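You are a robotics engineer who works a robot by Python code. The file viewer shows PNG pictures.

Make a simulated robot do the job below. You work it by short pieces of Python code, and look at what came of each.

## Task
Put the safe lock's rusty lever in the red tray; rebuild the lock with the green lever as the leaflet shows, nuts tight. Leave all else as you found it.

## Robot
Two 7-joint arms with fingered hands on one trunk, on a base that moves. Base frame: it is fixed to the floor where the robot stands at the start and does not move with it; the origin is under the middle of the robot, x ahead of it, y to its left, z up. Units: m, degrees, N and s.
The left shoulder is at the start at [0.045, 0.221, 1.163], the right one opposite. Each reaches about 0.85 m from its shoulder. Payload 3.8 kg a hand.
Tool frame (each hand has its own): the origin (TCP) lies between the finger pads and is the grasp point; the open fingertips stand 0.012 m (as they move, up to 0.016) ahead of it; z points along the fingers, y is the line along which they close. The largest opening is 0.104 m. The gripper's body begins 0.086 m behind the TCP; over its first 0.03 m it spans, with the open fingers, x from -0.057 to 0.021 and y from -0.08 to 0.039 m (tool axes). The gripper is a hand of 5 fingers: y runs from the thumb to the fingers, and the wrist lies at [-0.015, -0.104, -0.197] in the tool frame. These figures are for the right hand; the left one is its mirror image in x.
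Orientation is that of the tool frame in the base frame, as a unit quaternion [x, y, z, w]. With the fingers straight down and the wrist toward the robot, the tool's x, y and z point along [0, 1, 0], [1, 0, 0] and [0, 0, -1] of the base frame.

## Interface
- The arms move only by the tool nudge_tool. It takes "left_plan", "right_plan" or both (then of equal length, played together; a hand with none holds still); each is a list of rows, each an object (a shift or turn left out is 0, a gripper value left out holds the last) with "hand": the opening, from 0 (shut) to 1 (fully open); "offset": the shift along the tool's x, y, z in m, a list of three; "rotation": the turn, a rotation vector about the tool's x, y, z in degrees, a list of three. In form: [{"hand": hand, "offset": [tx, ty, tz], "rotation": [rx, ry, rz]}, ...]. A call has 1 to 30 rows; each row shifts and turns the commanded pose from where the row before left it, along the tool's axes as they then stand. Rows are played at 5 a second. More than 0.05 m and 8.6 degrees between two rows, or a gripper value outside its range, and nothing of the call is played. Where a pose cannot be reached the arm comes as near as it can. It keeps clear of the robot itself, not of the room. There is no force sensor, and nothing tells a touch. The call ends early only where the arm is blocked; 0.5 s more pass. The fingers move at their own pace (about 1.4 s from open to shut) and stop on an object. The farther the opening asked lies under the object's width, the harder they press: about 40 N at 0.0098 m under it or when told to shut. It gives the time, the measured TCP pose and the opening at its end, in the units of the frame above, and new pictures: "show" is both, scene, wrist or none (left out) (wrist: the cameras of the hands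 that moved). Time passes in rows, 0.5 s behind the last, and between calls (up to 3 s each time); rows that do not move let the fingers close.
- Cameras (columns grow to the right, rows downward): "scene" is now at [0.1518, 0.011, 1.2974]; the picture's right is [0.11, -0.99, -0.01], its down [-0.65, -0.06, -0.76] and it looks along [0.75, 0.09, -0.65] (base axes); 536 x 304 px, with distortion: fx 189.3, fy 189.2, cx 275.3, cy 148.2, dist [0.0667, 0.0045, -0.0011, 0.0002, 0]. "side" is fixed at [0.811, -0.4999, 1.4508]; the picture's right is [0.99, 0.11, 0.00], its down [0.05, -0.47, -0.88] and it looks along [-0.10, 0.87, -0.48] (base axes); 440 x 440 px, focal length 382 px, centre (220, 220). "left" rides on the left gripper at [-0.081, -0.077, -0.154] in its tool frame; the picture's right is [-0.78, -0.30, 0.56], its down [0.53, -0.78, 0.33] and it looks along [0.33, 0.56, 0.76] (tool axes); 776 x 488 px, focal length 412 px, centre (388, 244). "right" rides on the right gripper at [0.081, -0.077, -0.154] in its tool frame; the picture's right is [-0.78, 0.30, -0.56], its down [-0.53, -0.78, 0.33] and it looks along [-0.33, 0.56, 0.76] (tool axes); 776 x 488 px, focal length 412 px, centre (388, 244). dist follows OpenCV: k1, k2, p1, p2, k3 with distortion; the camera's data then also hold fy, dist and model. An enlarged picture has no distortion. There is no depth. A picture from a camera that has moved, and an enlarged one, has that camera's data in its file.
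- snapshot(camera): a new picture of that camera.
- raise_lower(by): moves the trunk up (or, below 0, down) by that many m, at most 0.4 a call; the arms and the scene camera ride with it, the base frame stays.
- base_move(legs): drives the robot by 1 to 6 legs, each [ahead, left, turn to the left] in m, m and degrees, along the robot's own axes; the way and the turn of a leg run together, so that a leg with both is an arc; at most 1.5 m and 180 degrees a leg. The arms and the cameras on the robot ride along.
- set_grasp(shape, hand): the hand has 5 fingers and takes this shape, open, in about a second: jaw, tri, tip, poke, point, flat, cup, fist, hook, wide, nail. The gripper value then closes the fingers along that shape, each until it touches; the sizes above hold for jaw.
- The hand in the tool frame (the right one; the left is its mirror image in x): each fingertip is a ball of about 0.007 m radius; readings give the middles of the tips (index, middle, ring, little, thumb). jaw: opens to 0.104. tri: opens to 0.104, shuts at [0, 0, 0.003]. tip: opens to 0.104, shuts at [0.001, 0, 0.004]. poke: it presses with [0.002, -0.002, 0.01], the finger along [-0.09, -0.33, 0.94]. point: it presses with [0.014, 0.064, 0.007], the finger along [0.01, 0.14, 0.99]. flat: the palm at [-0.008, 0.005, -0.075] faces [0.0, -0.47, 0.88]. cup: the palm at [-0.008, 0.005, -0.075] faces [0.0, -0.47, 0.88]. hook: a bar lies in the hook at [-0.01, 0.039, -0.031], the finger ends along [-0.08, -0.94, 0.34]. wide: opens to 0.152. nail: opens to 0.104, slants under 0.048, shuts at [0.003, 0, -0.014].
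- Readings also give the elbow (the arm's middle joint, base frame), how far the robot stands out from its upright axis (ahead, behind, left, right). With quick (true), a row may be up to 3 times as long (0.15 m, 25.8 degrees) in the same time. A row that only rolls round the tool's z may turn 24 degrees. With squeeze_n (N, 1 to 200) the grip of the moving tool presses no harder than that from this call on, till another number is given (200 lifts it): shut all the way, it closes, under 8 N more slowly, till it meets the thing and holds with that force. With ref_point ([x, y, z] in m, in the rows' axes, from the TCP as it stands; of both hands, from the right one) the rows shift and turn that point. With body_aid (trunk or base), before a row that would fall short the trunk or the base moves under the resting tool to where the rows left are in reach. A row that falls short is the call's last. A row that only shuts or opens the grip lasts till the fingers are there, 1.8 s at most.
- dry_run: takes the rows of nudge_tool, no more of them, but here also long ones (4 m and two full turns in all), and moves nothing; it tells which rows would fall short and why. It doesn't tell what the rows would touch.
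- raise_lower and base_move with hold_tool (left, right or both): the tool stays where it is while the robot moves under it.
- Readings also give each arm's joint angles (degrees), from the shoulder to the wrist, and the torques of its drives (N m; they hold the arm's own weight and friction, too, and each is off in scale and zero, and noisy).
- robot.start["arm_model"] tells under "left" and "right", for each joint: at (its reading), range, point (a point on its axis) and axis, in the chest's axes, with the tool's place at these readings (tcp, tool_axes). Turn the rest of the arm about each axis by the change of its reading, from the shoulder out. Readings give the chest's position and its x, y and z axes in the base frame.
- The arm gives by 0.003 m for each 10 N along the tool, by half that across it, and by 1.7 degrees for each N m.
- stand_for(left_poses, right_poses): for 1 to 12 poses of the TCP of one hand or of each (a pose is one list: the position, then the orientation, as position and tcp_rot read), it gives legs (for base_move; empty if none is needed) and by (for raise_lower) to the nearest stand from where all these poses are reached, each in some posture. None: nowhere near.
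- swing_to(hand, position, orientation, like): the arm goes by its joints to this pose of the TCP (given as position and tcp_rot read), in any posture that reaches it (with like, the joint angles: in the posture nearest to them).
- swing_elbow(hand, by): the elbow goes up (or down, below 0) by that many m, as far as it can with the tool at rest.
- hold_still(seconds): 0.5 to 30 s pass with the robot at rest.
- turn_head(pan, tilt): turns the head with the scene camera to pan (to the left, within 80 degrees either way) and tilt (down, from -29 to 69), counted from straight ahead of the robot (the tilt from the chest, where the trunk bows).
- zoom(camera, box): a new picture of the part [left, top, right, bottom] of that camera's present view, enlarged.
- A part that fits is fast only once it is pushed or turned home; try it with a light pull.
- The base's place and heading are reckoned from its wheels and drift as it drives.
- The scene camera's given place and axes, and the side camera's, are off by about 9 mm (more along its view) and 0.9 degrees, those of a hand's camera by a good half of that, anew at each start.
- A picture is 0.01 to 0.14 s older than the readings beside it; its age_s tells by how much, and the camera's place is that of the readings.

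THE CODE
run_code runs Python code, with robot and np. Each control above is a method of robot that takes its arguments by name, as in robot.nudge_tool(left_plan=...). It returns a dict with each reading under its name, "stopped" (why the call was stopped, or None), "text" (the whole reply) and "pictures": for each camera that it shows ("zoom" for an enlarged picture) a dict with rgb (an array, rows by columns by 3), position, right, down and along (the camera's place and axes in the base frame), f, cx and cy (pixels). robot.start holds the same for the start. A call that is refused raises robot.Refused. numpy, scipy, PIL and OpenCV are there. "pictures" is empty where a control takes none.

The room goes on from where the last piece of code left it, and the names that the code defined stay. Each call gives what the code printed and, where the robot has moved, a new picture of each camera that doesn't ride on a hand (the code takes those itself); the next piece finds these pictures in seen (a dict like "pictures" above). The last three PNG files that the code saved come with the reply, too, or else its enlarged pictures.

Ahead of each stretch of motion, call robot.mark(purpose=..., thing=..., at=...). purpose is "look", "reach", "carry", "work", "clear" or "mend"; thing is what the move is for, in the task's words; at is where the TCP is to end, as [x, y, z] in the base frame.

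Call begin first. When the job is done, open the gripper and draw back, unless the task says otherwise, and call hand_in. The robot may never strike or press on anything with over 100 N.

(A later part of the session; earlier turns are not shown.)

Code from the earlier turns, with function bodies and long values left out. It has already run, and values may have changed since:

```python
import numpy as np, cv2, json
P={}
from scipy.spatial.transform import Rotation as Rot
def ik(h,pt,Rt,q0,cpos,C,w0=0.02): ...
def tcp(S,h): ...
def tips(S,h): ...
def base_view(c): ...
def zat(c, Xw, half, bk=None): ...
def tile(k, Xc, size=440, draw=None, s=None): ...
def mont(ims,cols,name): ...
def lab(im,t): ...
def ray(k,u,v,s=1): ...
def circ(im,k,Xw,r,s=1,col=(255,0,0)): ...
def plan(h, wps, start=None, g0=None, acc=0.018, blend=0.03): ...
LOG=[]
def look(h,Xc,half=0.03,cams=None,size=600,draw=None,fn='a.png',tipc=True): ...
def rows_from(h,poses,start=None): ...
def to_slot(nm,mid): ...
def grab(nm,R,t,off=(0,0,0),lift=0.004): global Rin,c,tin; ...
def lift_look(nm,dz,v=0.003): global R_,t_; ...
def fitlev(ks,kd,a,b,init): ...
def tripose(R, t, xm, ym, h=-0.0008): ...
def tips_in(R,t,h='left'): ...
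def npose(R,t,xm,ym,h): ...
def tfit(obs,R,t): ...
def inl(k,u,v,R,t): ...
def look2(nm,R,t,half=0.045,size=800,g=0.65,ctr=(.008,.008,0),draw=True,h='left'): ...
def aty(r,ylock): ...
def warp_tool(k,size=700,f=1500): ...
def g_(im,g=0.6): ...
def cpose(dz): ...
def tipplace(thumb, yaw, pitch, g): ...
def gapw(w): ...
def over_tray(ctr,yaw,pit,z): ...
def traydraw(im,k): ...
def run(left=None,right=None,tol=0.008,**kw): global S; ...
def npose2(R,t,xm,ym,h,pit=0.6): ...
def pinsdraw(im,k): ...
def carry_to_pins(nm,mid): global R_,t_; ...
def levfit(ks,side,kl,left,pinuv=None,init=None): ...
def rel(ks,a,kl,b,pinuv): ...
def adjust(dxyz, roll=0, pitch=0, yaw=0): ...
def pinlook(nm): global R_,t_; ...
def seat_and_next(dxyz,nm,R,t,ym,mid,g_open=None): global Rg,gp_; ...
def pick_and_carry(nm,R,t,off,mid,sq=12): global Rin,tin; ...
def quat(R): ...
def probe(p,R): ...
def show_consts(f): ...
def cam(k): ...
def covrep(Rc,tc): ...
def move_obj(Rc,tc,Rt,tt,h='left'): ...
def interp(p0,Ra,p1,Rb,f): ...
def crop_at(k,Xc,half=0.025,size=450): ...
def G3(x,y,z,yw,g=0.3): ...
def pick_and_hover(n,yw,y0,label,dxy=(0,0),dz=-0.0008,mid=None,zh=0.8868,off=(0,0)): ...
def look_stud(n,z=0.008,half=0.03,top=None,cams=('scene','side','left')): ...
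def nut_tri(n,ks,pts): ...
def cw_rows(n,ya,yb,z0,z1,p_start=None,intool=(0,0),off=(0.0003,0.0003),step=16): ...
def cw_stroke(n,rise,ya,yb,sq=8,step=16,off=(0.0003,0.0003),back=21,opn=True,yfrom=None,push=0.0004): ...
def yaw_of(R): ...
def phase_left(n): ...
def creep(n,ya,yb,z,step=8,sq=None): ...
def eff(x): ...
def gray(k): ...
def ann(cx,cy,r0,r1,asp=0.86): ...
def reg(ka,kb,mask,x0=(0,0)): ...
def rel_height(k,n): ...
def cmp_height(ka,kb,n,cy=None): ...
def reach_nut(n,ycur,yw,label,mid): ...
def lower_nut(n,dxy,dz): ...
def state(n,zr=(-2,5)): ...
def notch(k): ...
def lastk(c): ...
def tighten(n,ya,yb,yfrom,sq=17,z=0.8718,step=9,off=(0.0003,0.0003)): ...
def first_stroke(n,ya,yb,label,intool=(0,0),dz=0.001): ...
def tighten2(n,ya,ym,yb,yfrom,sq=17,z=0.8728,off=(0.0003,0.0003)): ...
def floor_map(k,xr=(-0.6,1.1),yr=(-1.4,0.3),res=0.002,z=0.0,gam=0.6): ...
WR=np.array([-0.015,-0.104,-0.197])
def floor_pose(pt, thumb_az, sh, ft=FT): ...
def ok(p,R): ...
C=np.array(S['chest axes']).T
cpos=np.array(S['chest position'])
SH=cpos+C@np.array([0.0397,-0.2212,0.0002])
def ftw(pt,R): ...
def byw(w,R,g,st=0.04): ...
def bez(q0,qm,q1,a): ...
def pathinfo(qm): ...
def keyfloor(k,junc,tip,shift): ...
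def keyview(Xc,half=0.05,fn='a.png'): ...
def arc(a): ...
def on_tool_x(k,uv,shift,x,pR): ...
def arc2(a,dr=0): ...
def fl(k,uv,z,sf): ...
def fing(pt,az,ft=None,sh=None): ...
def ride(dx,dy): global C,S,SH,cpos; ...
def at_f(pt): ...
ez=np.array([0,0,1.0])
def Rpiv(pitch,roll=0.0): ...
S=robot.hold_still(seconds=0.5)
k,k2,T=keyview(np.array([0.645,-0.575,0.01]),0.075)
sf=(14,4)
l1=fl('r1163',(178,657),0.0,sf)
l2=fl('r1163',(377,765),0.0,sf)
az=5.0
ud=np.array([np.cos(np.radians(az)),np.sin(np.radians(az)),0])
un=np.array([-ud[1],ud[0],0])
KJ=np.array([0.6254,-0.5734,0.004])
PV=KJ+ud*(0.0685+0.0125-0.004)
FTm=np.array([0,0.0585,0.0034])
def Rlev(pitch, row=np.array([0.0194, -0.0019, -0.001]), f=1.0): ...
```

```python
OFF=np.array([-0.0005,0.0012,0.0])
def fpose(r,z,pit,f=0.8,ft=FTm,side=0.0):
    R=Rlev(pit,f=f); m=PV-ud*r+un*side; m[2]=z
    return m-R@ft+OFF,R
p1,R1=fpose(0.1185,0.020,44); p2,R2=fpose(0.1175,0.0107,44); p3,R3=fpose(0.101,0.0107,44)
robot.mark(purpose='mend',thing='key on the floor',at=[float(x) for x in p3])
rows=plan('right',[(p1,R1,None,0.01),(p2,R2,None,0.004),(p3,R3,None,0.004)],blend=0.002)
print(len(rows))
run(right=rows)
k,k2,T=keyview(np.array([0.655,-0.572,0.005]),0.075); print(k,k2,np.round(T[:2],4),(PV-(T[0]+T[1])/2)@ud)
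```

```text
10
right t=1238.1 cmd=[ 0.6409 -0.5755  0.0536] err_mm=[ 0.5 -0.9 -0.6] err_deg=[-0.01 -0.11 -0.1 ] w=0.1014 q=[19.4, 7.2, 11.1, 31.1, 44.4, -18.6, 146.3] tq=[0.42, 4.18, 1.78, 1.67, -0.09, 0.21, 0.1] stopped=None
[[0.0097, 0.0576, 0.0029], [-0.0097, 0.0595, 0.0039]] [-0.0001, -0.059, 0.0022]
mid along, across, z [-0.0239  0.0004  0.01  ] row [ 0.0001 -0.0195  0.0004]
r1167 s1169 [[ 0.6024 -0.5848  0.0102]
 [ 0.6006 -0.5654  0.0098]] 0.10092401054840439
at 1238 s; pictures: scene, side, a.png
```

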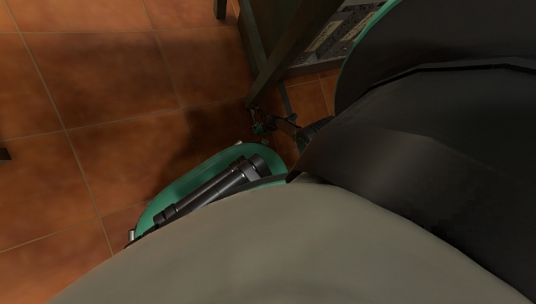

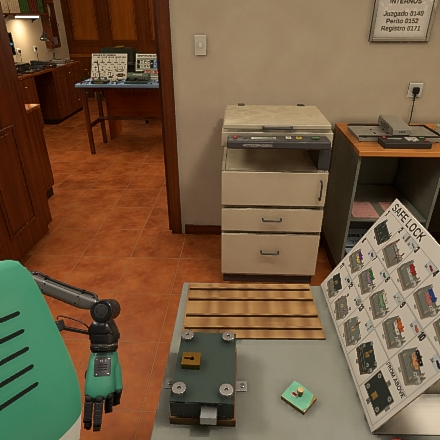

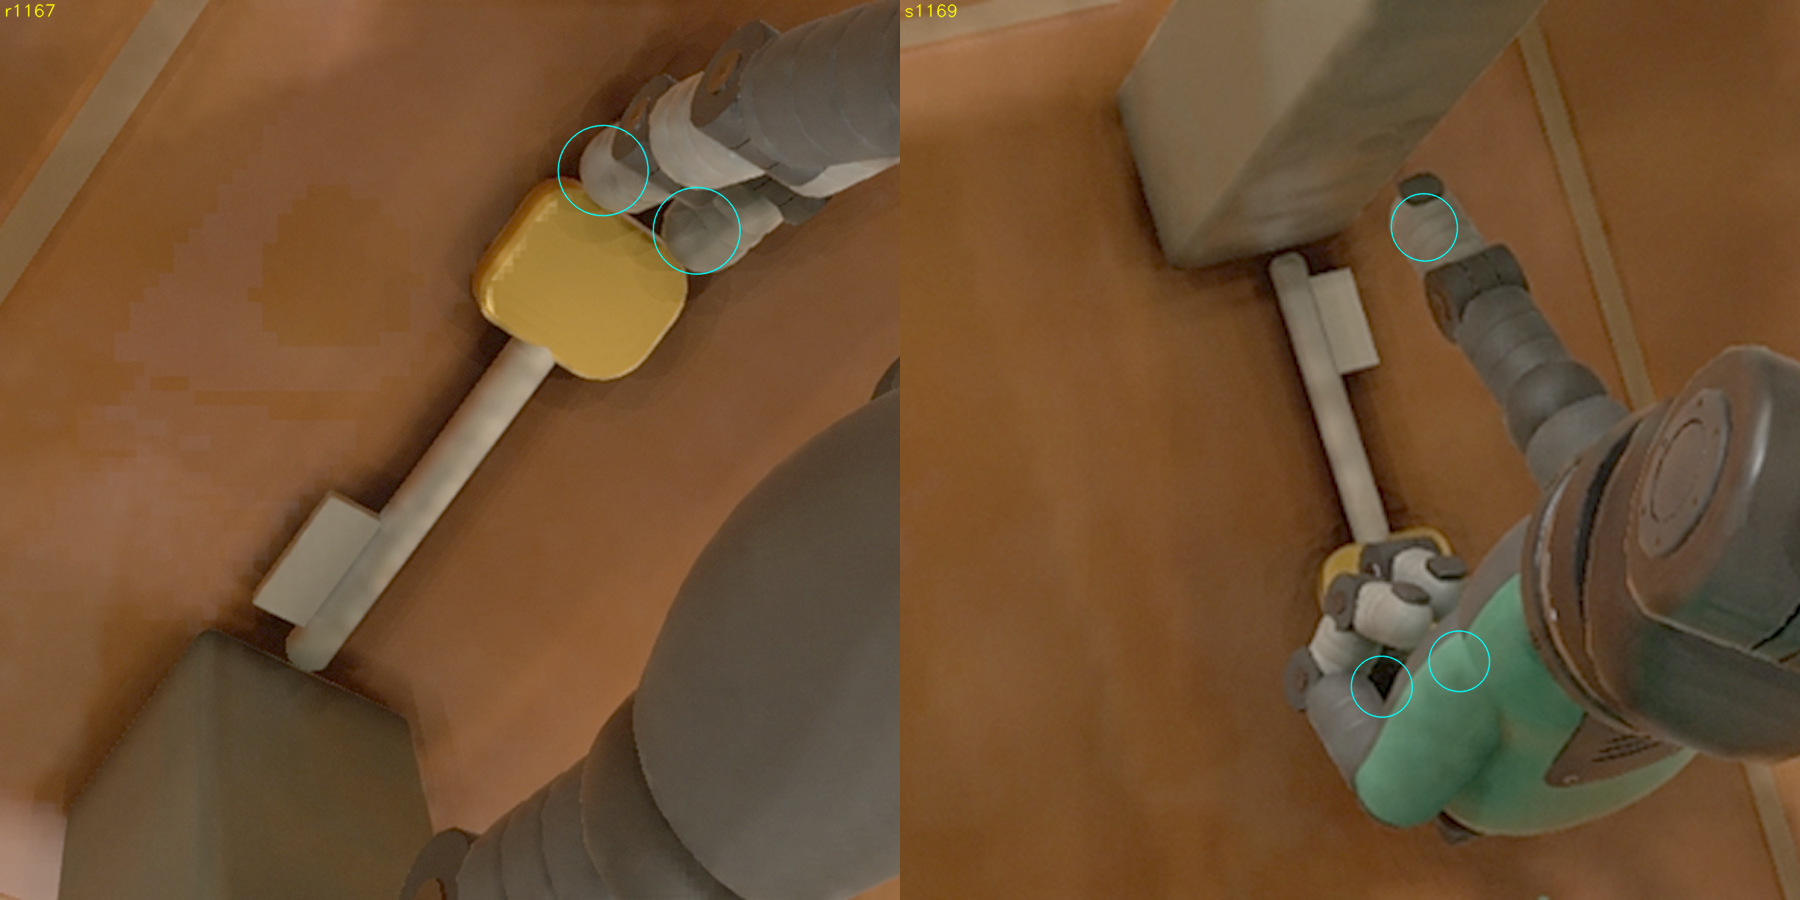

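```python
a,b,d=keyfloor('r1167',(533,352),(299,667),sf)
l1=fl('r1167',(205,628),0.0,sf); l2=fl('r1167',(407,718),0.0,sf); print(l1,l2)
ims=[]
for c_,X_ in (('right',np.array([0.703,-0.567,0.004])),('right',np.array([0.608,-0.575,0.006])),('scene',np.array([0.703,-0.567,0.004]))):
    k=zat(c_,X_,0.025 if c_=='right' else 0.04); im=np.ascontiguousarray(g_(tile(k,None,640),0.5)); lab(im,k); ims.append(im)
mont(ims,3,'a.png')
```

```text
junction [ 0.6343 -0.5736  0.004 ] tip [ 0.7029 -0.5697  0.004 ] len 0.0687 az 3.3
[ 0.7067 -0.586   0.    ] [ 0.7041 -0.5444  0.    ]
at 1238 s; pictures: a.png
```

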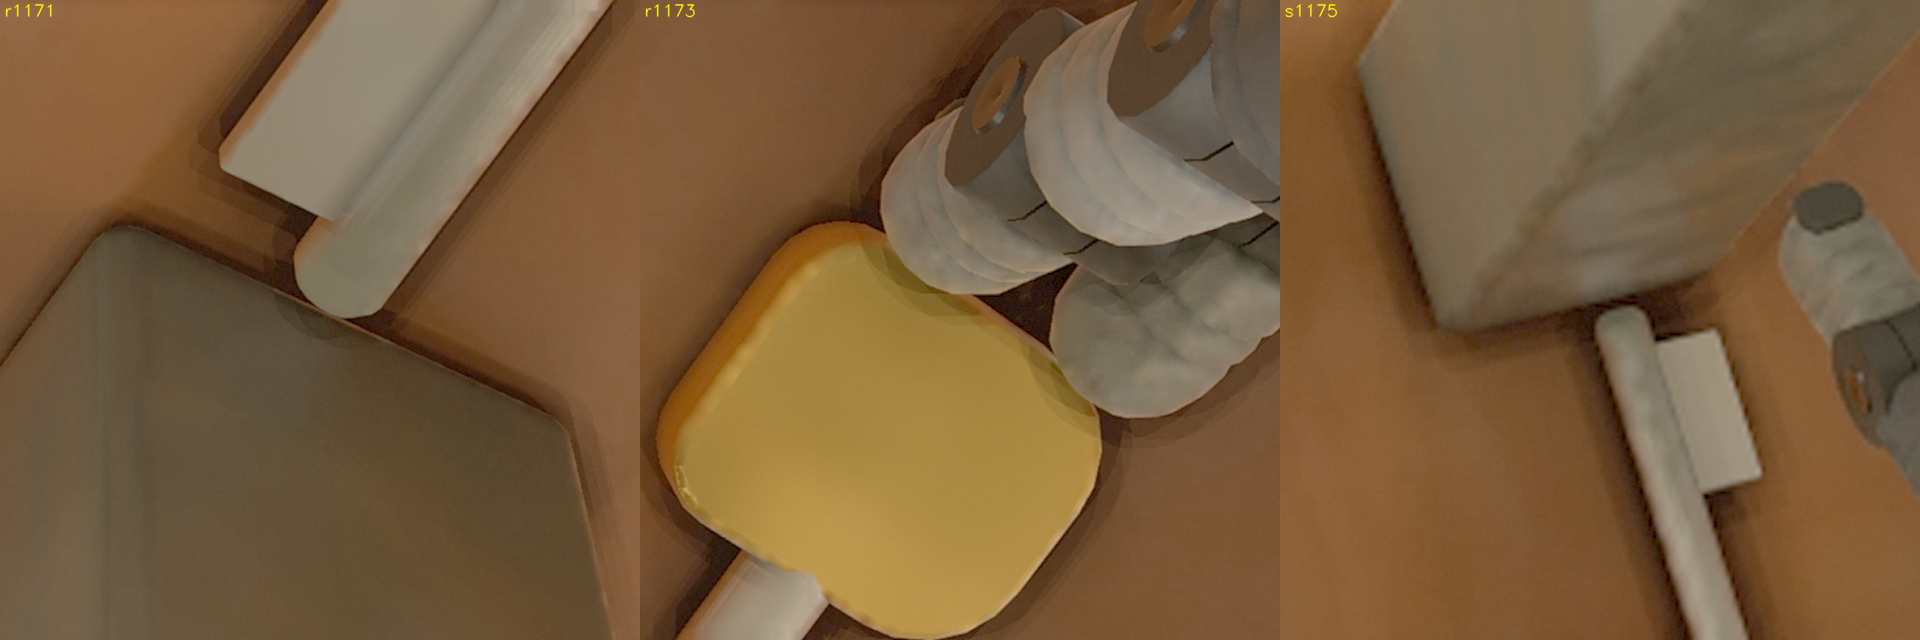

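```python
az=3.6; ud=np.array([np.cos(np.radians(az)),np.sin(np.radians(az)),0]); un=np.array([-ud[1],ud[0],0]); kd=ud.copy(); kn=un.copy()
m0=(T[0]+T[1])/2; AL=0.1005
WP=m0+ud*(0.003+AL); WP[2]=0; print('wall point',WP)
OFF=np.array([-0.0005,0.0009,0.0004])
def Bc(th,al,up=0.006):
    t=np.radians(th); E=WP-ud*0.004*np.sin(t)+ez*0.004*np.cos(t)
    return E+al*(-np.cos(t)*ud+np.sin(t)*ez)+up*(np.sin(t)*ud+np.cos(t)*ez)
def ppose(th,pre,pit,f=0.8,op=None,up=0.006):
    R=Rlev(pit,f=f); ft=FTm.copy()
    if op is not None: ft[1]=0.0073+op/2
    return Bc(th,AL-pre,up)-R@ft+OFF,R,(None if op is None else op/0.104)
seq=[(-0.1,0.0,44.5),(-0.1,0.002,46),(1.0,0.003,48),(3,0.003,50),(6,0.003,52),(10,0.003,54),(15,0.003,56),(20,0.003,57.5),(25,0.003,59),(29,0.003,60),(31,0.003,60.5)]
rows=[ppose(*s) for s in seq]
q=np.array(S['right_joint angles'],float)
for s,(p,R,g) in zip(seq,rows):
    q,e=ik('right',p,R,q,cpos,C); print(s,np.round(p+R@FTm,4),np.round(q),round(e,2),round(np.linalg.norm(p+R@WR-SH),4),np.round(p+R@np.array([0,-0.059,0.002]),3))
dr=robot.dry_run(right_plan=rows_from('right',rows)); print(dr['text'][:400])
```

```text
wall point [ 0.7048 -0.5686  0.    ]
(-0.1, 0.0, 44.5) [ 0.604  -0.574   0.0102] [ 20.   7.  11.  30.  46. -18. 145.] 0.0 0.6146 [ 0.687 -0.578  0.093]
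(-0.1, 0.002, 46) [ 0.606  -0.5739  0.0102] [ 20.   7.  11.  30.  50. -16. 141.] 0.01 0.6147 [ 0.687 -0.578  0.095]
(1.0, 0.003, 48) [ 0.6071 -0.5738  0.0121] [ 18.   7.  11.  32.  55. -15. 137.] 0.01 0.6131 [ 0.685 -0.578  0.1  ]
(3, 0.003, 50) [ 0.6073 -0.5738  0.0155] [ 16.   7.  11.  34.  60. -13. 133.] 0.01 0.6104 [ 0.682 -0.578  0.106]
(6, 0.003, 52) [ 0.6078 -0.5738  0.0205] [ 13.   6.  10.  38.  64. -12. 130.] 0.01 0.6065 [ 0.679 -0.579  0.114]
(10, 0.003, 54) [ 0.6088 -0.5737  0.0272] [ 11.   6.  10.  41.  67. -11. 127.] 0.01 0.6015 [ 0.677 -0.579  0.123]
(15, 0.003, 56) [ 0.6109 -0.5736  0.0353] [  8.   6.   9.  45.  70. -10. 125.] 0.01 0.5955 [ 0.676 -0.579  0.133]
(20, 0.003, 57.5) [ 0.6136 -0.5734  0.0431] [  6.   5.  10.  49.  71. -10. 125.] 0.0 0.5896 [ 0.676 -0.579  0.143]
(25, 0.003, 59) [ 0.617  -0.5732  0.0507] [  4.   5.   9.  52.  72.  -9. 124.] 0.0 0.5842 [ 0.677 -0.579  0.152]
(29, 0.003, 60) [ 0.6202 -0.573   0.0564] [  2.   5.   9.  54.  72.  -9. 124.] 0.0 0.58 [ 0.678 -0.579  0.158]
(31, 0.003, 60.5) [ 0.622  -0.5729  0.0592] [  2.   5.   9.  55.  72.  -9. 124.] 0.0 0.5781 [ 0.679 -0.579  0.162]
every row is in reach
right fingertips at the last pose, as now bent (base frame): [[0.623, -0.583, 0.059], [0.622, -0.565, 0.059], [0.602, -0.558, 0.147], [0.598, -0.547, 0.151], [0.68, -0.579, 0.161]]
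at 1238 s; pictures: scene, side
```

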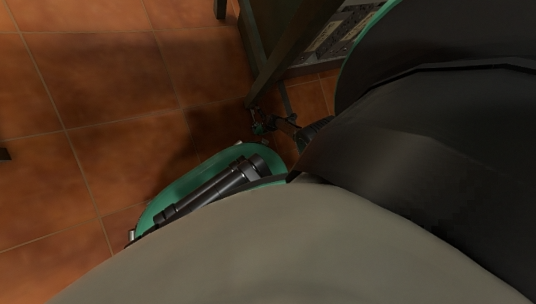

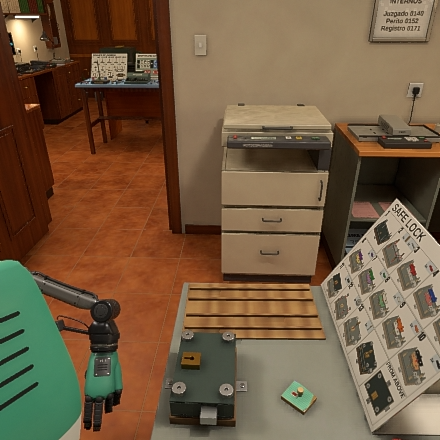

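```python
robot.mark(purpose='mend',thing='key on the floor',at=[float(x) for x in rows[-1][0]])
run(right=rows)
def pivview(fn='a.png'):
    T=tips(S,'right'); m=(T[0]+T[1])/2; print('tips',S['right_fingertips'][:2],S['right_fingertips'][4],'mid',np.round(m,4))
    k=zat('right',(m+WP)/2,0.07); im=np.ascontiguousarray(g_(tile(k,None,640),0.5)); lab(im,k)
    k1=zat('right',m+(WP-m)*0.1,0.028); im1=np.ascontiguousarray(g_(tile(k1,None,640),0.5)); lab(im1,k1)
    k2=zat('scene',(m+WP)/2,0.09); im2=np.ascontiguousarray(g_(tile(k2,None,640),0.5)); lab(im2,k2)
    for i in (0,1): circ(im1,k1,T[i],0.007,1,(0,255,255))
    mont([im,im1,im2],3,fn); return k,k1,k2,T
k,k1,k2,T=pivview()
```

```text
right t=1240.7 cmd=[ 0.648  -0.576   0.1116] err_mm=[ 1.8 -0.6 -0.6] err_deg=[ 0.01  0.06 -0.03] w=0.1014 q=[2.1, 4.9, 10.0, 55.1, 70.3, -9.3, 125.2] tq=[-2.33, 3.4, 1.87, 3.86, 0.09, 0.35, 0.09] stopped=None
tips [[0.0097, 0.0576, 0.0029], [-0.0097, 0.0595, 0.0039]] [-0.0001, -0.059, 0.0022] mid [ 0.6236 -0.5735  0.0586]
at 1241 s; pictures: scene, side, a.png
```

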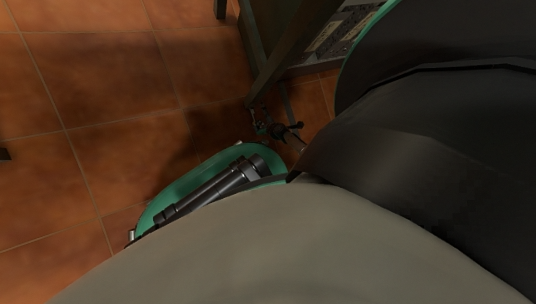

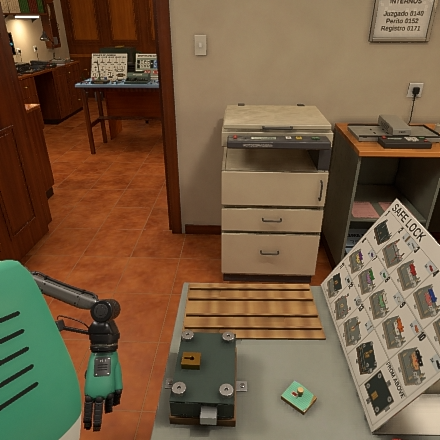

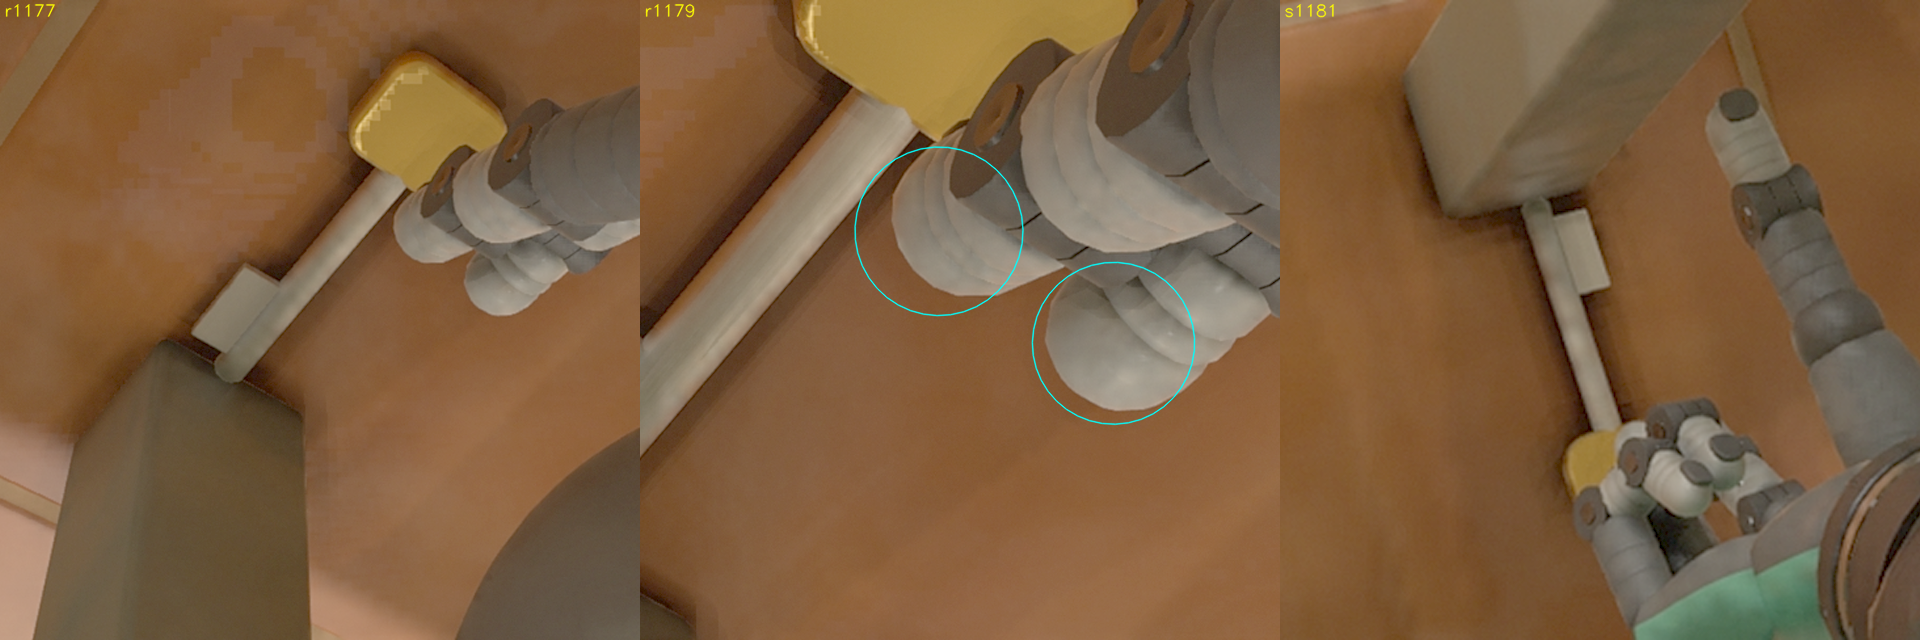

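```python
k=zat('right',np.array([0.655,-0.572,0.005]),0.065); im=np.ascontiguousarray(g_(tile(k,None,900),0.55)); lab(im,k)
k2=zat('scene',np.array([0.665,-0.572,0.005]),0.07); im2=np.ascontiguousarray(g_(tile(k2,None,900),0.55)); lab(im2,k2)
mont([im,im2],2,'a.png')
```

```text
at 1241 s; pictures: a.png
```

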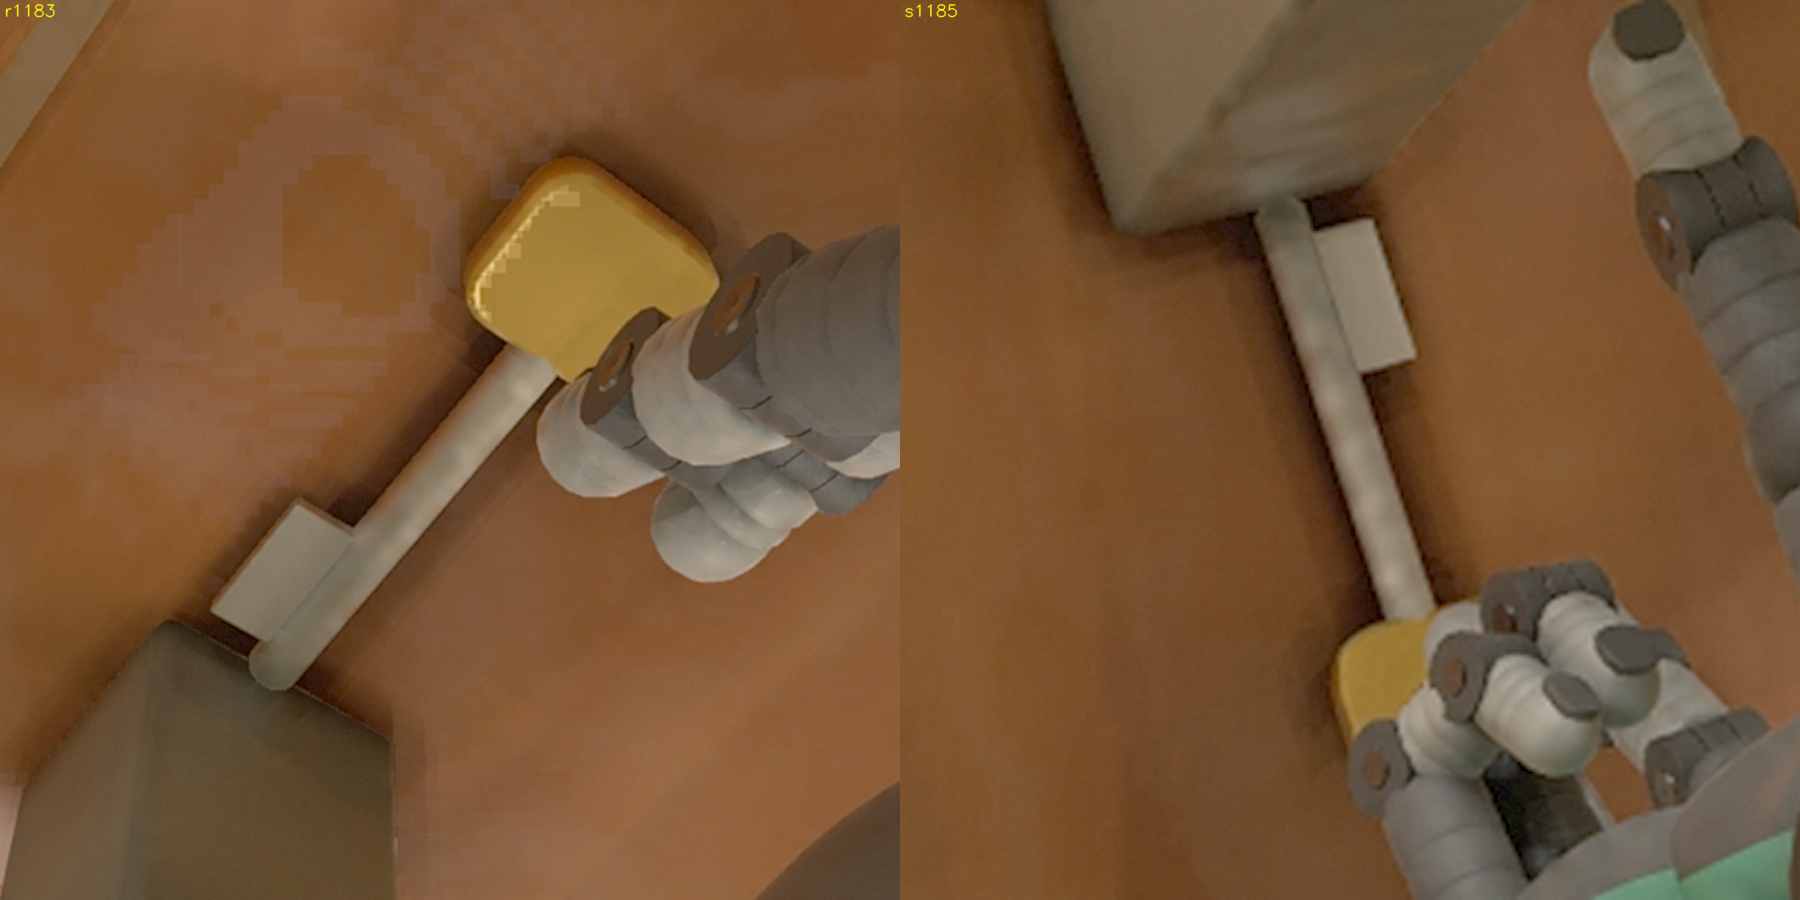

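```python
a,b,d=keyfloor('r1183',(530,360),(260,680),(14,4))
print(fl('r1183',(168,618),0.0,sf),fl('r1183',(390,738),0.0,sf),'bit',fl('r1183',(212,610),0.005,sf))
a2,b2,d2=keyfloor('s1185',(508,615),(378,198),(0,0)); print(fl('s1185',(222,233),0,(0,0)),fl('s1185',(470,182),0,(0,0)),'bit',fl('s1185',(472,218),0.005,(0,0)))
print('before'); keyfloor('s1169',(472,535),(385,253),(0,0)); print(fl('s1169',(275,267),0,(0,0)),fl('s1169',(447,232),0,(0,0)),'bit',fl('s1169',(448,268),0.005,(0,0)))
print('bit r',fl('r1167',(254,603),0.005,sf))
print(P['r1183']['position'],P['r1167']['position'],P['s1185']['position'])
```

```text
junction [ 0.6378 -0.5742  0.004 ] tip [ 0.7058 -0.57    0.004 ] len 0.0681 az 3.6
[ 0.7075 -0.5864  0.    ] [ 0.7047 -0.545  -0.    ] bit [ 0.6992 -0.5838  0.005 ]
junction [ 0.6375 -0.5733  0.004 ] tip [ 0.706 -0.57   0.004] len 0.0686 az 2.8
[ 0.7058 -0.545   0.    ] [ 0.7067 -0.5865  0.    ] bit [ 0.7    -0.5838  0.005 ]
before
junction [ 0.6359 -0.574   0.004 ] tip [ 0.7037 -0.5709  0.004 ] len 0.0679 az 2.7
[ 0.7059 -0.5457  0.    ] [ 0.7067 -0.5878  0.    ] bit [ 0.6974 -0.5844  0.005 ]
bit r [ 0.696 -0.584  0.005]
[ 0.5586 -0.6761  0.2465] [ 0.595  -0.6737  0.2106] [ 0.5182 -0.3035  0.9365]
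at 1241 s; pictures: none, as the robot has not moved
```

```python
pt,Rt=tcp(S,'right')
def tool_on_x(k,uv,x,sf=(0,0)):
    o,dv=ray(k,uv[0]-sf[0],uv[1]-sf[1])[:2]
    o=Rt.T@(o-pt); dv=Rt.T@dv; s=(x-o[0])/dv[0]; return o+s*dv
for x in (0.015,0.017,0.019):
    print(x,'DIP',np.round(tool_on_x('r1183',(618,365),x,(12,-4)),4),'PIP',np.round(tool_on_x('r1183',(735,300),x,(12,-4)),4))
k=base_view('right'); im=np.ascontiguousarray(g_(np.asarray(P[k]['rgb']).astype(np.uint8),0.55)); im=cv2.resize(im,None,fx=2,fy=2,interpolation=cv2.INTER_CUBIC); mont([im],1,'a.png')
```

```text
0.015 DIP [ 0.015   0.0578 -0.0109] PIP [ 0.015   0.0538 -0.0325]
0.017 DIP [ 0.017   0.0534 -0.0157] PIP [ 0.017   0.0495 -0.0366]
0.019 DIP [ 0.019   0.049  -0.0205] PIP [ 0.019   0.0452 -0.0407]
at 1241 s; pictures: a.png
```

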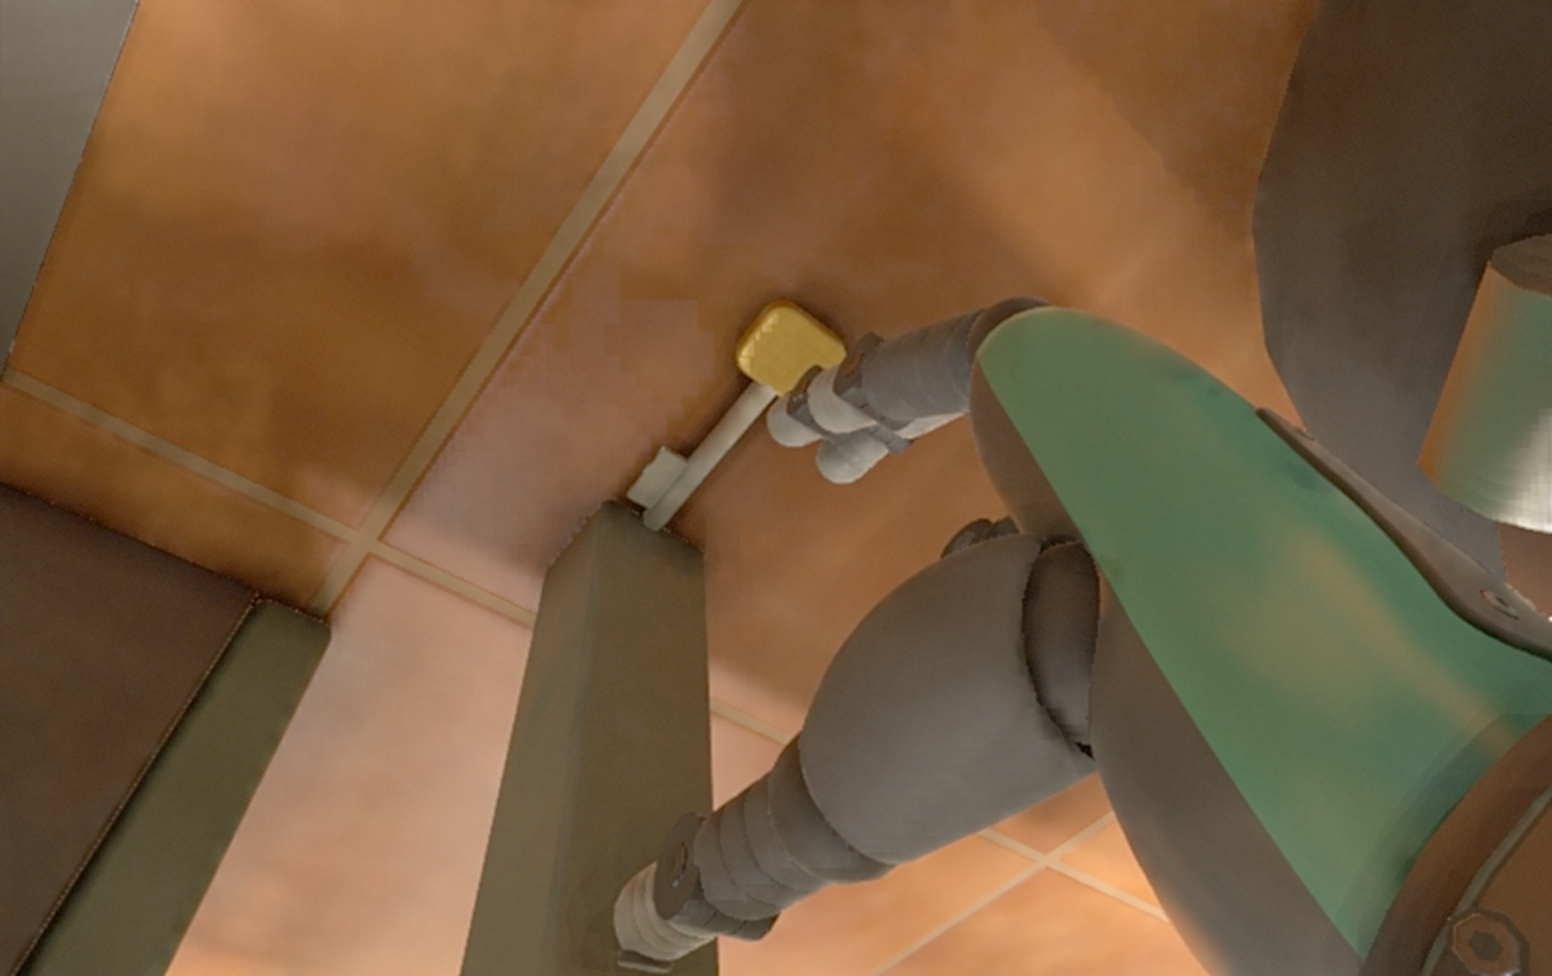

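```python
T=tips(S,'right')
k=zat('right',T[4],0.02); im=np.ascontiguousarray(g_(tile(k,None,640),0.6)); lab(im,k); circ(im,k,T[4],0.007,1,(0,255,255))
k1=zat('scene',T[4],0.03); im1=np.ascontiguousarray(g_(tile(k1,None,640),0.6)); lab(im1,k1); circ(im1,k1,T[4],0.007,1,(0,255,255))
TL=tips(S,'left'); k2=zat('side',TL[0],0.05); im2=np.ascontiguousarray(g_(tile(k2,None,640),0.6)); lab(im2,k2)
k3=zat('left',(TL[0]+TL[4])/2,0.05); im3=np.ascontiguousarray(g_(tile(k3,None,640),0.6)); lab(im3,k3)
mont([im,im1,im2,im3],2,'a.png')
print(len(P), [ (l[5],) for l in LOG[-3:]])
for l in LOG[-40:]:
    if l[0]=='right':
        m=l[1]+l[2]@FTm; print(np.round(l[1],4),'ball cmd',np.round(m,4),'err',np.round(l[3],1),np.round(l[4],1),l[5],'pitch',round(np.degrees(np.arccos(-l[2][2,2])),1))
```

```text
1119 [(0.1015,), (0.1014,), (0.1014,)]
[ 0.4572 -0.4743  0.088 ] ball cmd [ 0.4755 -0.5172  0.0525] err [-3.8  0.  -1.6] [0.2 0.4 0.2] 0.0102 pitch 34.1
[ 0.4572 -0.4743  0.088 ] ball cmd [ 0.4755 -0.5172  0.0525] err [-4.2 -0.2 -1.5] [-0.   0.4  0.3] 0.0082 pitch 34.1
[ 0.4572 -0.4743  0.088 ] ball cmd [ 0.4755 -0.5172  0.0525] err [-4.2 -0.2 -1.5] [-0.   0.4  0.3] 0.1028 pitch 34.1
[ 0.4657 -0.4764  0.0543] ball cmd [ 0.4792 -0.521   0.0188] err [-4.6  1.1 -0.2] [-0.2  0.4  0.4] 0.1028 pitch 34.0
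[ 0.4634 -0.4773  0.0383] ball cmd [ 0.4769 -0.522   0.0028] err [-2.4 -4.3  2. ] [-1.6 -0.4  0.1] 0.1001 pitch 34.0
[ 0.4666 -0.4849  0.0641] ball cmd [ 0.4801 -0.5295  0.0286] err [-3.3  1.6  0.3] [0.1 0.4 0.2] 0.1037 pitch 34.0
[ 0.4666 -0.4849  0.0641] ball cmd [ 0.4801 -0.5295  0.0286] err [-3.5  1.5  0.1] [0.1 0.4 0.2] 0.1518 pitch 34.0
[ 0.4617 -0.455   0.0606] ball cmd [ 0.4733 -0.496   0.0204] err [-4.8  0.5 -0.2] [0.1 0.1 0.1] 0.1518 pitch 40.7
[ 0.4837 -0.5317  0.095 ] ball cmd [ 0.4954 -0.5727  0.0547] err [-3.7 -0.2 -0.6] [0.3 0.4 0. ] 0.1512 pitch 40.7
[ 0.5113 -0.519   0.0652] ball cmd [ 0.4763 -0.5363  0.0215] err [-4.3 -0.9 -1.3] [0.3 0.4 0.2] 0.096 pitch 44.9
[ 0.5601 -0.5375  0.0575] ball cmd [ 0.5251 -0.5412  0.0106] err [-37.6  -3.1  -7.5] [-1.5  9.   4.1] 0.096 pitch 49.7
[ 0.5433 -0.5435  0.0525] ball cmd [ 0.5018 -0.5512  0.0118] err [-0.4  4.5  1. ] [ 0.5 -2.2  0.6] 0.0 pitch 40.6
[ 0.5693 -0.5315  0.0533] ball cmd [ 0.5278 -0.5392  0.0126] err [-1.2  4.1  0.7] [ 0.5 -2.2  0.6] 0.0 pitch 40.6
[ 0.6275 -0.5434  0.0549] ball cmd [ 0.5876 -0.551   0.0126] err [0. 0. 0.] [0. 0. 0.] 0.0 pitch 42.8
[ 0.6976 -0.5509  0.0547] ball cmd [ 0.6578 -0.5586  0.0124] err [0. 0. 0.] [0. 0. 0.] 0.0 pitch 42.9
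[ 0.6233 -0.5499  0.0593] ball cmd [ 0.5835 -0.5577  0.017 ] err [ 0.2 -0.1  0.4] [ 0.1 -0.1  0. ] 0.0 pitch 42.9
[ 0.6594 -0.5499  0.0523] ball cmd [ 0.6196 -0.5577  0.0099] err [-0.6  0.   1.2] [0.1 0.1 0. ] 0.0 pitch 42.9
[ 0.7014 -0.5609  0.0511] ball cmd [ 0.6616 -0.5687  0.0087] err [-0.4 -1.9  1. ] [0.1 0.1 0. ] 0.0 pitch 42.9
[ 0.6254 -0.5753  0.0799] ball cmd [ 0.5873 -0.5783  0.0354] err [ 0.6 -1.4  0.4] [-0.2 -0.1 -0.1] 0.0 pitch 46.0
[ 0.6254 -0.5753  0.0799] ball cmd [ 0.5873 -0.5783  0.0354] err [ 0.6 -1.5 -0.1] [-0.2 -0.1 -0. ] 0.1015 pitch 46.0
[ 0.6409 -0.5755  0.0536] ball cmd [ 0.601  -0.5743  0.0107] err [ 0.5 -0.9 -0.6] [-0.  -0.1 -0.1] 0.1014 pitch 44.1
[ 0.648  -0.576   0.1116] ball cmd [ 0.622  -0.5729  0.0592] err [ 1.8 -0.6 -0.6] [ 0.   0.1 -0. ] 0.1014 pitch 60.6
at 1241 s; pictures: a.png
```

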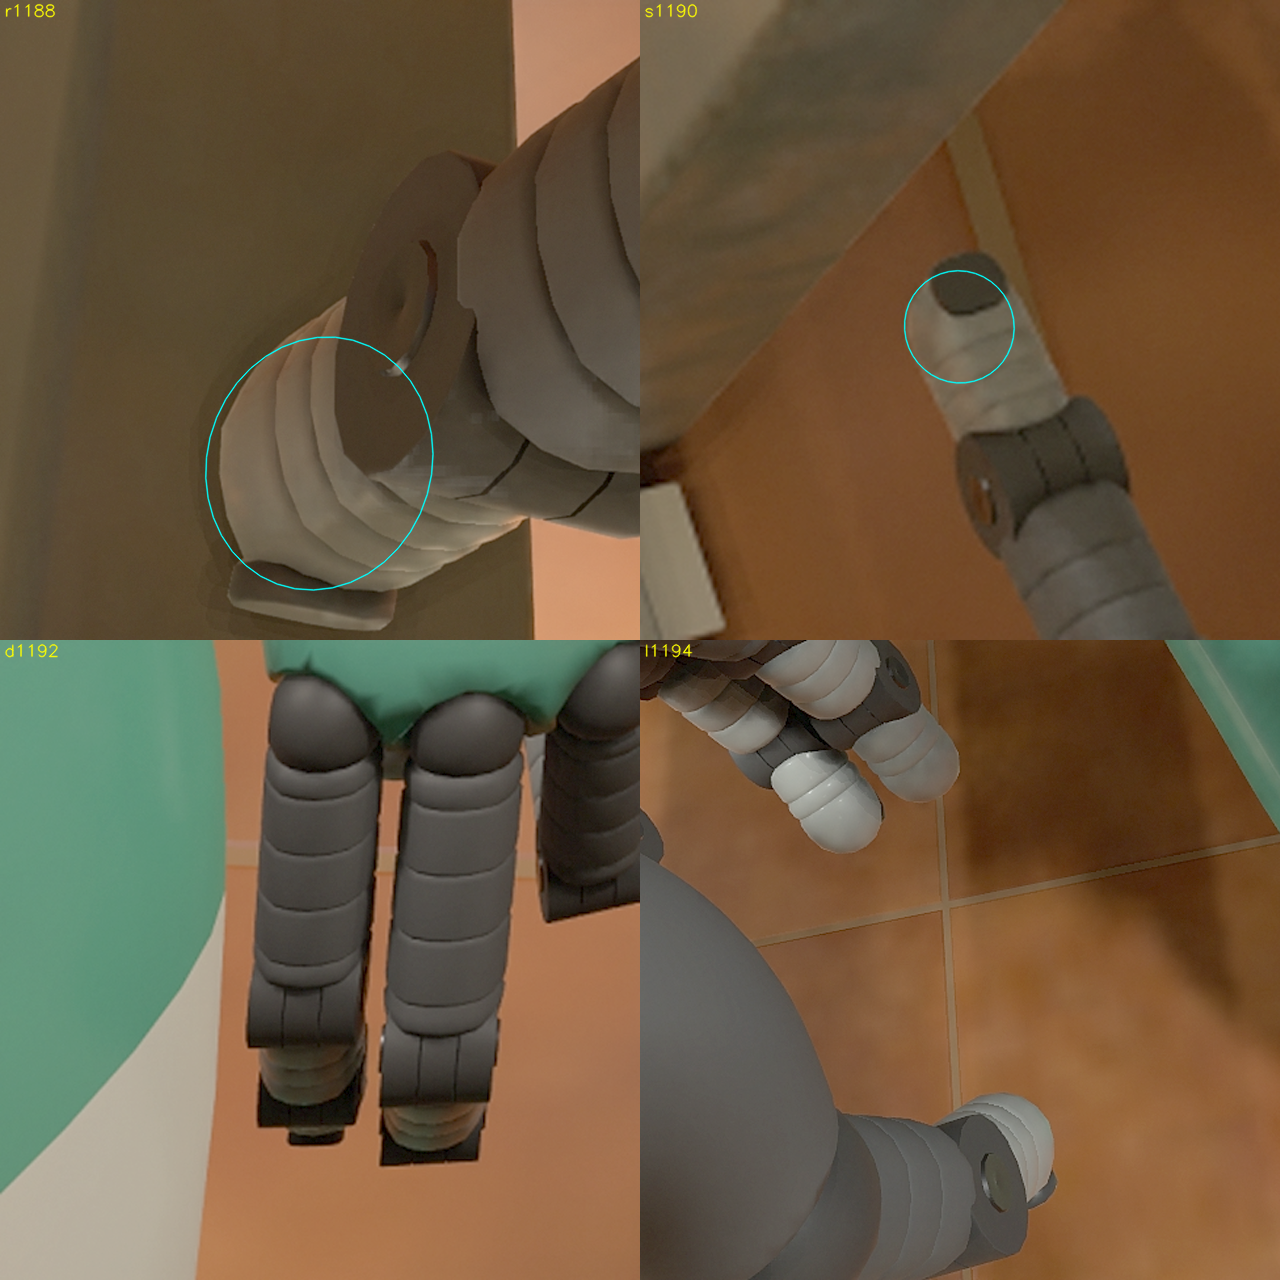

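```python
def bpose(back,z,pit,f=0.8,off=OFF):
    R=Rlev(pit,f=f); m=WP-ud*(AL+back); m[2]=z
    return m-R@FTm+off,R
p1,R1=bpose(0.005,0.022,45,f=0.9); p2,R2=bpose(0.0035,0.0088,42.5,f=0.95)
q=np.array(S['right_joint angles'],float)
for p,R in ((p1,R1),(p2,R2)):
    q,e=ik('right',p,R,q,cpos,C); print(np.round(q),round(e,2),round(np.linalg.norm(p+R@WR-SH),4),np.round(p+R@np.array([0,-0.059,0.002]),3))
robot.mark(purpose='mend',thing='key on the floor',at=[float(x) for x in p2])
rows=plan('right',[(p1,R1,None,0.02),(p2,R2,None,0.004)],blend=0.003); print(len(rows))
run(right=rows)
k,k1,k2,T=pivview(); print(np.round(T[:2],4),(WP-(T[0]+T[1])/2)@ud-AL,((T[0]+T[1])/2-WP)@un)
```

```text
[ 14.   5.  15.  41.  40. -22. 150.] 0.03 0.6024 [ 0.681 -0.58   0.106]
[ 22.   7.  15.  28.  45. -20. 144.] 0.02 0.6163 [ 0.687 -0.58   0.089]
9
right t=1243.0 cmd=[ 0.6415 -0.5773  0.051 ] err_mm=[ 2.1 -0.5 -0.8] err_deg=[ 0.   -0.28  0.25] w=0.1014 q=[22.2, 5.6, 20.4, 27.9, 41.6, -20.9, 140.6] tq=[0.21, 3.76, 2.19, 2.2, 0.0, 0.11, 0.11] stopped=None
tips [[0.0097, 0.0576, 0.0029], [-0.0097, 0.0595, 0.0039]] [-0.0001, -0.059, 0.0022] mid [ 0.6028 -0.575   0.0082]
[[ 0.6034 -0.5847  0.0083]
 [ 0.6021 -0.5652  0.0082]] 0.001776197189886905 6.598819785152533e-05
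at 1243 s; pictures: scene, side, a.png
```

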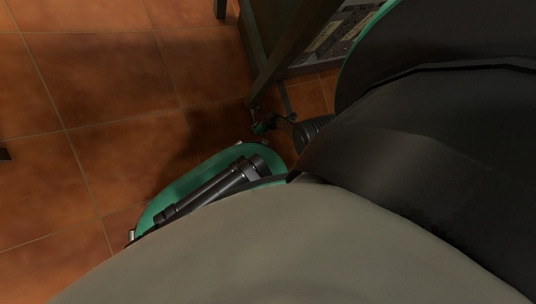

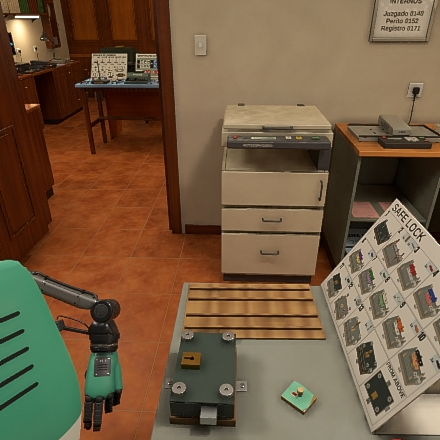

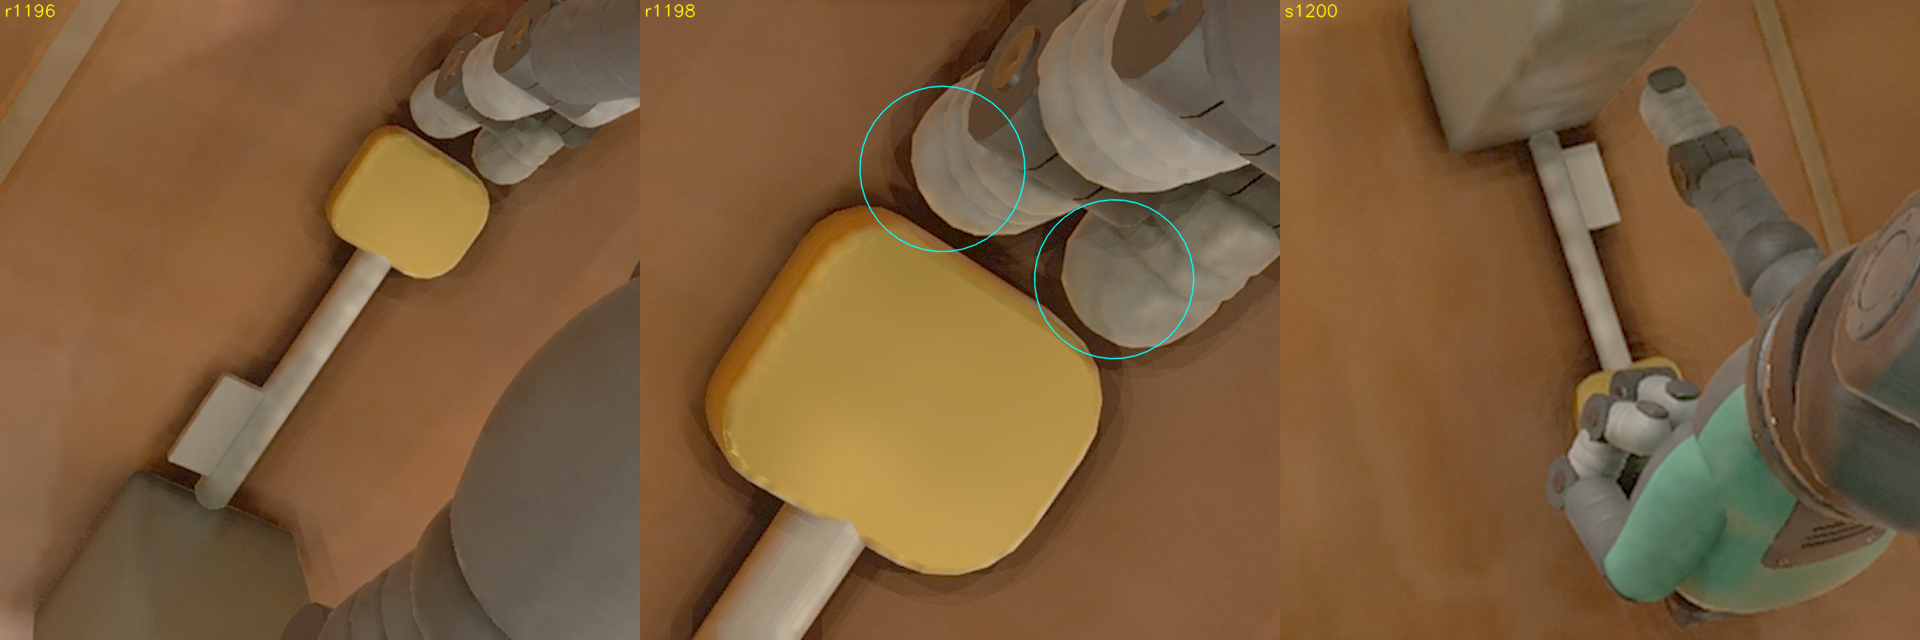

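```python
AL=0.1009
def ppose(th,pre,pit,f=0.95,op=None,up=0.004):
    R=Rlev(pit,f=f); ft=FTm.copy()
    if op is not None: ft[1]=0.0073+op/2
    return Bc(th,AL-pre,up)-R@ft+OFF,R,(None if op is None else op/0.104)
seq=[(0.1,-0.001,42.5),(0.0,0.0008,42.5),(0.0,0.002,43.5),(1.0,0.0023,47),(4.5,0.0023,51.5),(10,0.0023,55.5),(16,0.0023,58.5),(22,0.0023,60),(26,0.0023,60.7),(28,0.0023,61)]
rows=[ppose(*s) for s in seq]
q=np.array(S['right_joint angles'],float)
for s,(p,R,g) in zip(seq,rows):
    q,e=ik('right',p,R,q,cpos,C); print(s,np.round(p+R@FTm,4),np.round(q),round(e,2),round(np.linalg.norm(p+R@WR-SH),4),np.round(p+R@np.array([0,-0.059,0.002]),3))
robot.mark(purpose='mend',thing='key on the floor',at=[float(x) for x in rows[-1][0]])
run(right=rows)
k,k1,k2,T=pivview()
```

```text
(0.1, -0.001, 42.5) [ 0.6026 -0.5741  0.0086] [ 23.   6.  20.  27.  42. -21. 140.] 0.0 0.6172 [ 0.689 -0.58   0.088]
(0.0, 0.0008, 42.5) [ 0.6044 -0.574   0.0084] [ 23.   6.  20.  26.  42. -21. 140.] 0.0 0.6176 [ 0.69  -0.58   0.088]
(0.0, 0.002, 43.5) [ 0.6056 -0.5739  0.0084] [ 23.   6.  21.  27.  44. -20. 138.] 0.0 0.6175 [ 0.69 -0.58  0.09]
(1.0, 0.0023, 47) [ 0.6059 -0.5739  0.0101] [ 20.   5.  21.  29.  53. -18. 129.] 0.02 0.6155 [ 0.685 -0.58   0.096]
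(4.5, 0.0023, 51.5) [ 0.6062 -0.5739  0.0161] [ 16.   3.  23.  34.  65. -16. 115.] 0.02 0.6112 [ 0.679 -0.58   0.108]
(10, 0.0023, 55.5) [ 0.6074 -0.5738  0.0254] [ 13.   1.  26.  39.  75. -16. 104.] 0.02 0.6053 [ 0.673 -0.581  0.122]
(16, 0.0023, 58.5) [ 0.6097 -0.5737  0.0353] [ 10.  -2.  28.  43.  80. -17.  96.] 0.01 0.5991 [ 0.67  -0.581  0.136]
(22, 0.0023, 60) [ 0.6131 -0.5735  0.0448] [  8.  -3.  28.  48.  79. -17.  98.] 0.0 0.5919 [ 0.671 -0.581  0.147]
(26, 0.0023, 60.7) [ 0.6159 -0.5733  0.0508] [  7.  -3.  28.  50.  78. -17. 100.] 0.0 0.5871 [ 0.673 -0.581  0.153]
(28, 0.0023, 61) [ 0.6174 -0.5732  0.0538] [  6.  -3.  27.  52.  77. -18. 101.] 0.0 0.5847 [ 0.674 -0.581  0.157]
right t=1245.6 cmd=[ 0.6431 -0.5772  0.1063] err_mm=[-0.3 -1.2 -0.6] err_deg=[-0.11  0.13 -0.18] w=0.1036 q=[4.1, 0.8, 18.7, 51.9, 81.7, -13.6, 105.0] tq=[-1.33, 2.1, 2.94, 3.03, 0.04, -0.07, 0.07] stopped=None
tips [[0.0089, 0.0594, 0.0034], [-0.0097, 0.0595, 0.0039]] [-0.0001, -0.059, 0.0022] mid [ 0.6167 -0.574   0.0523]
at 1246 s; pictures: scene, side, a.png
```

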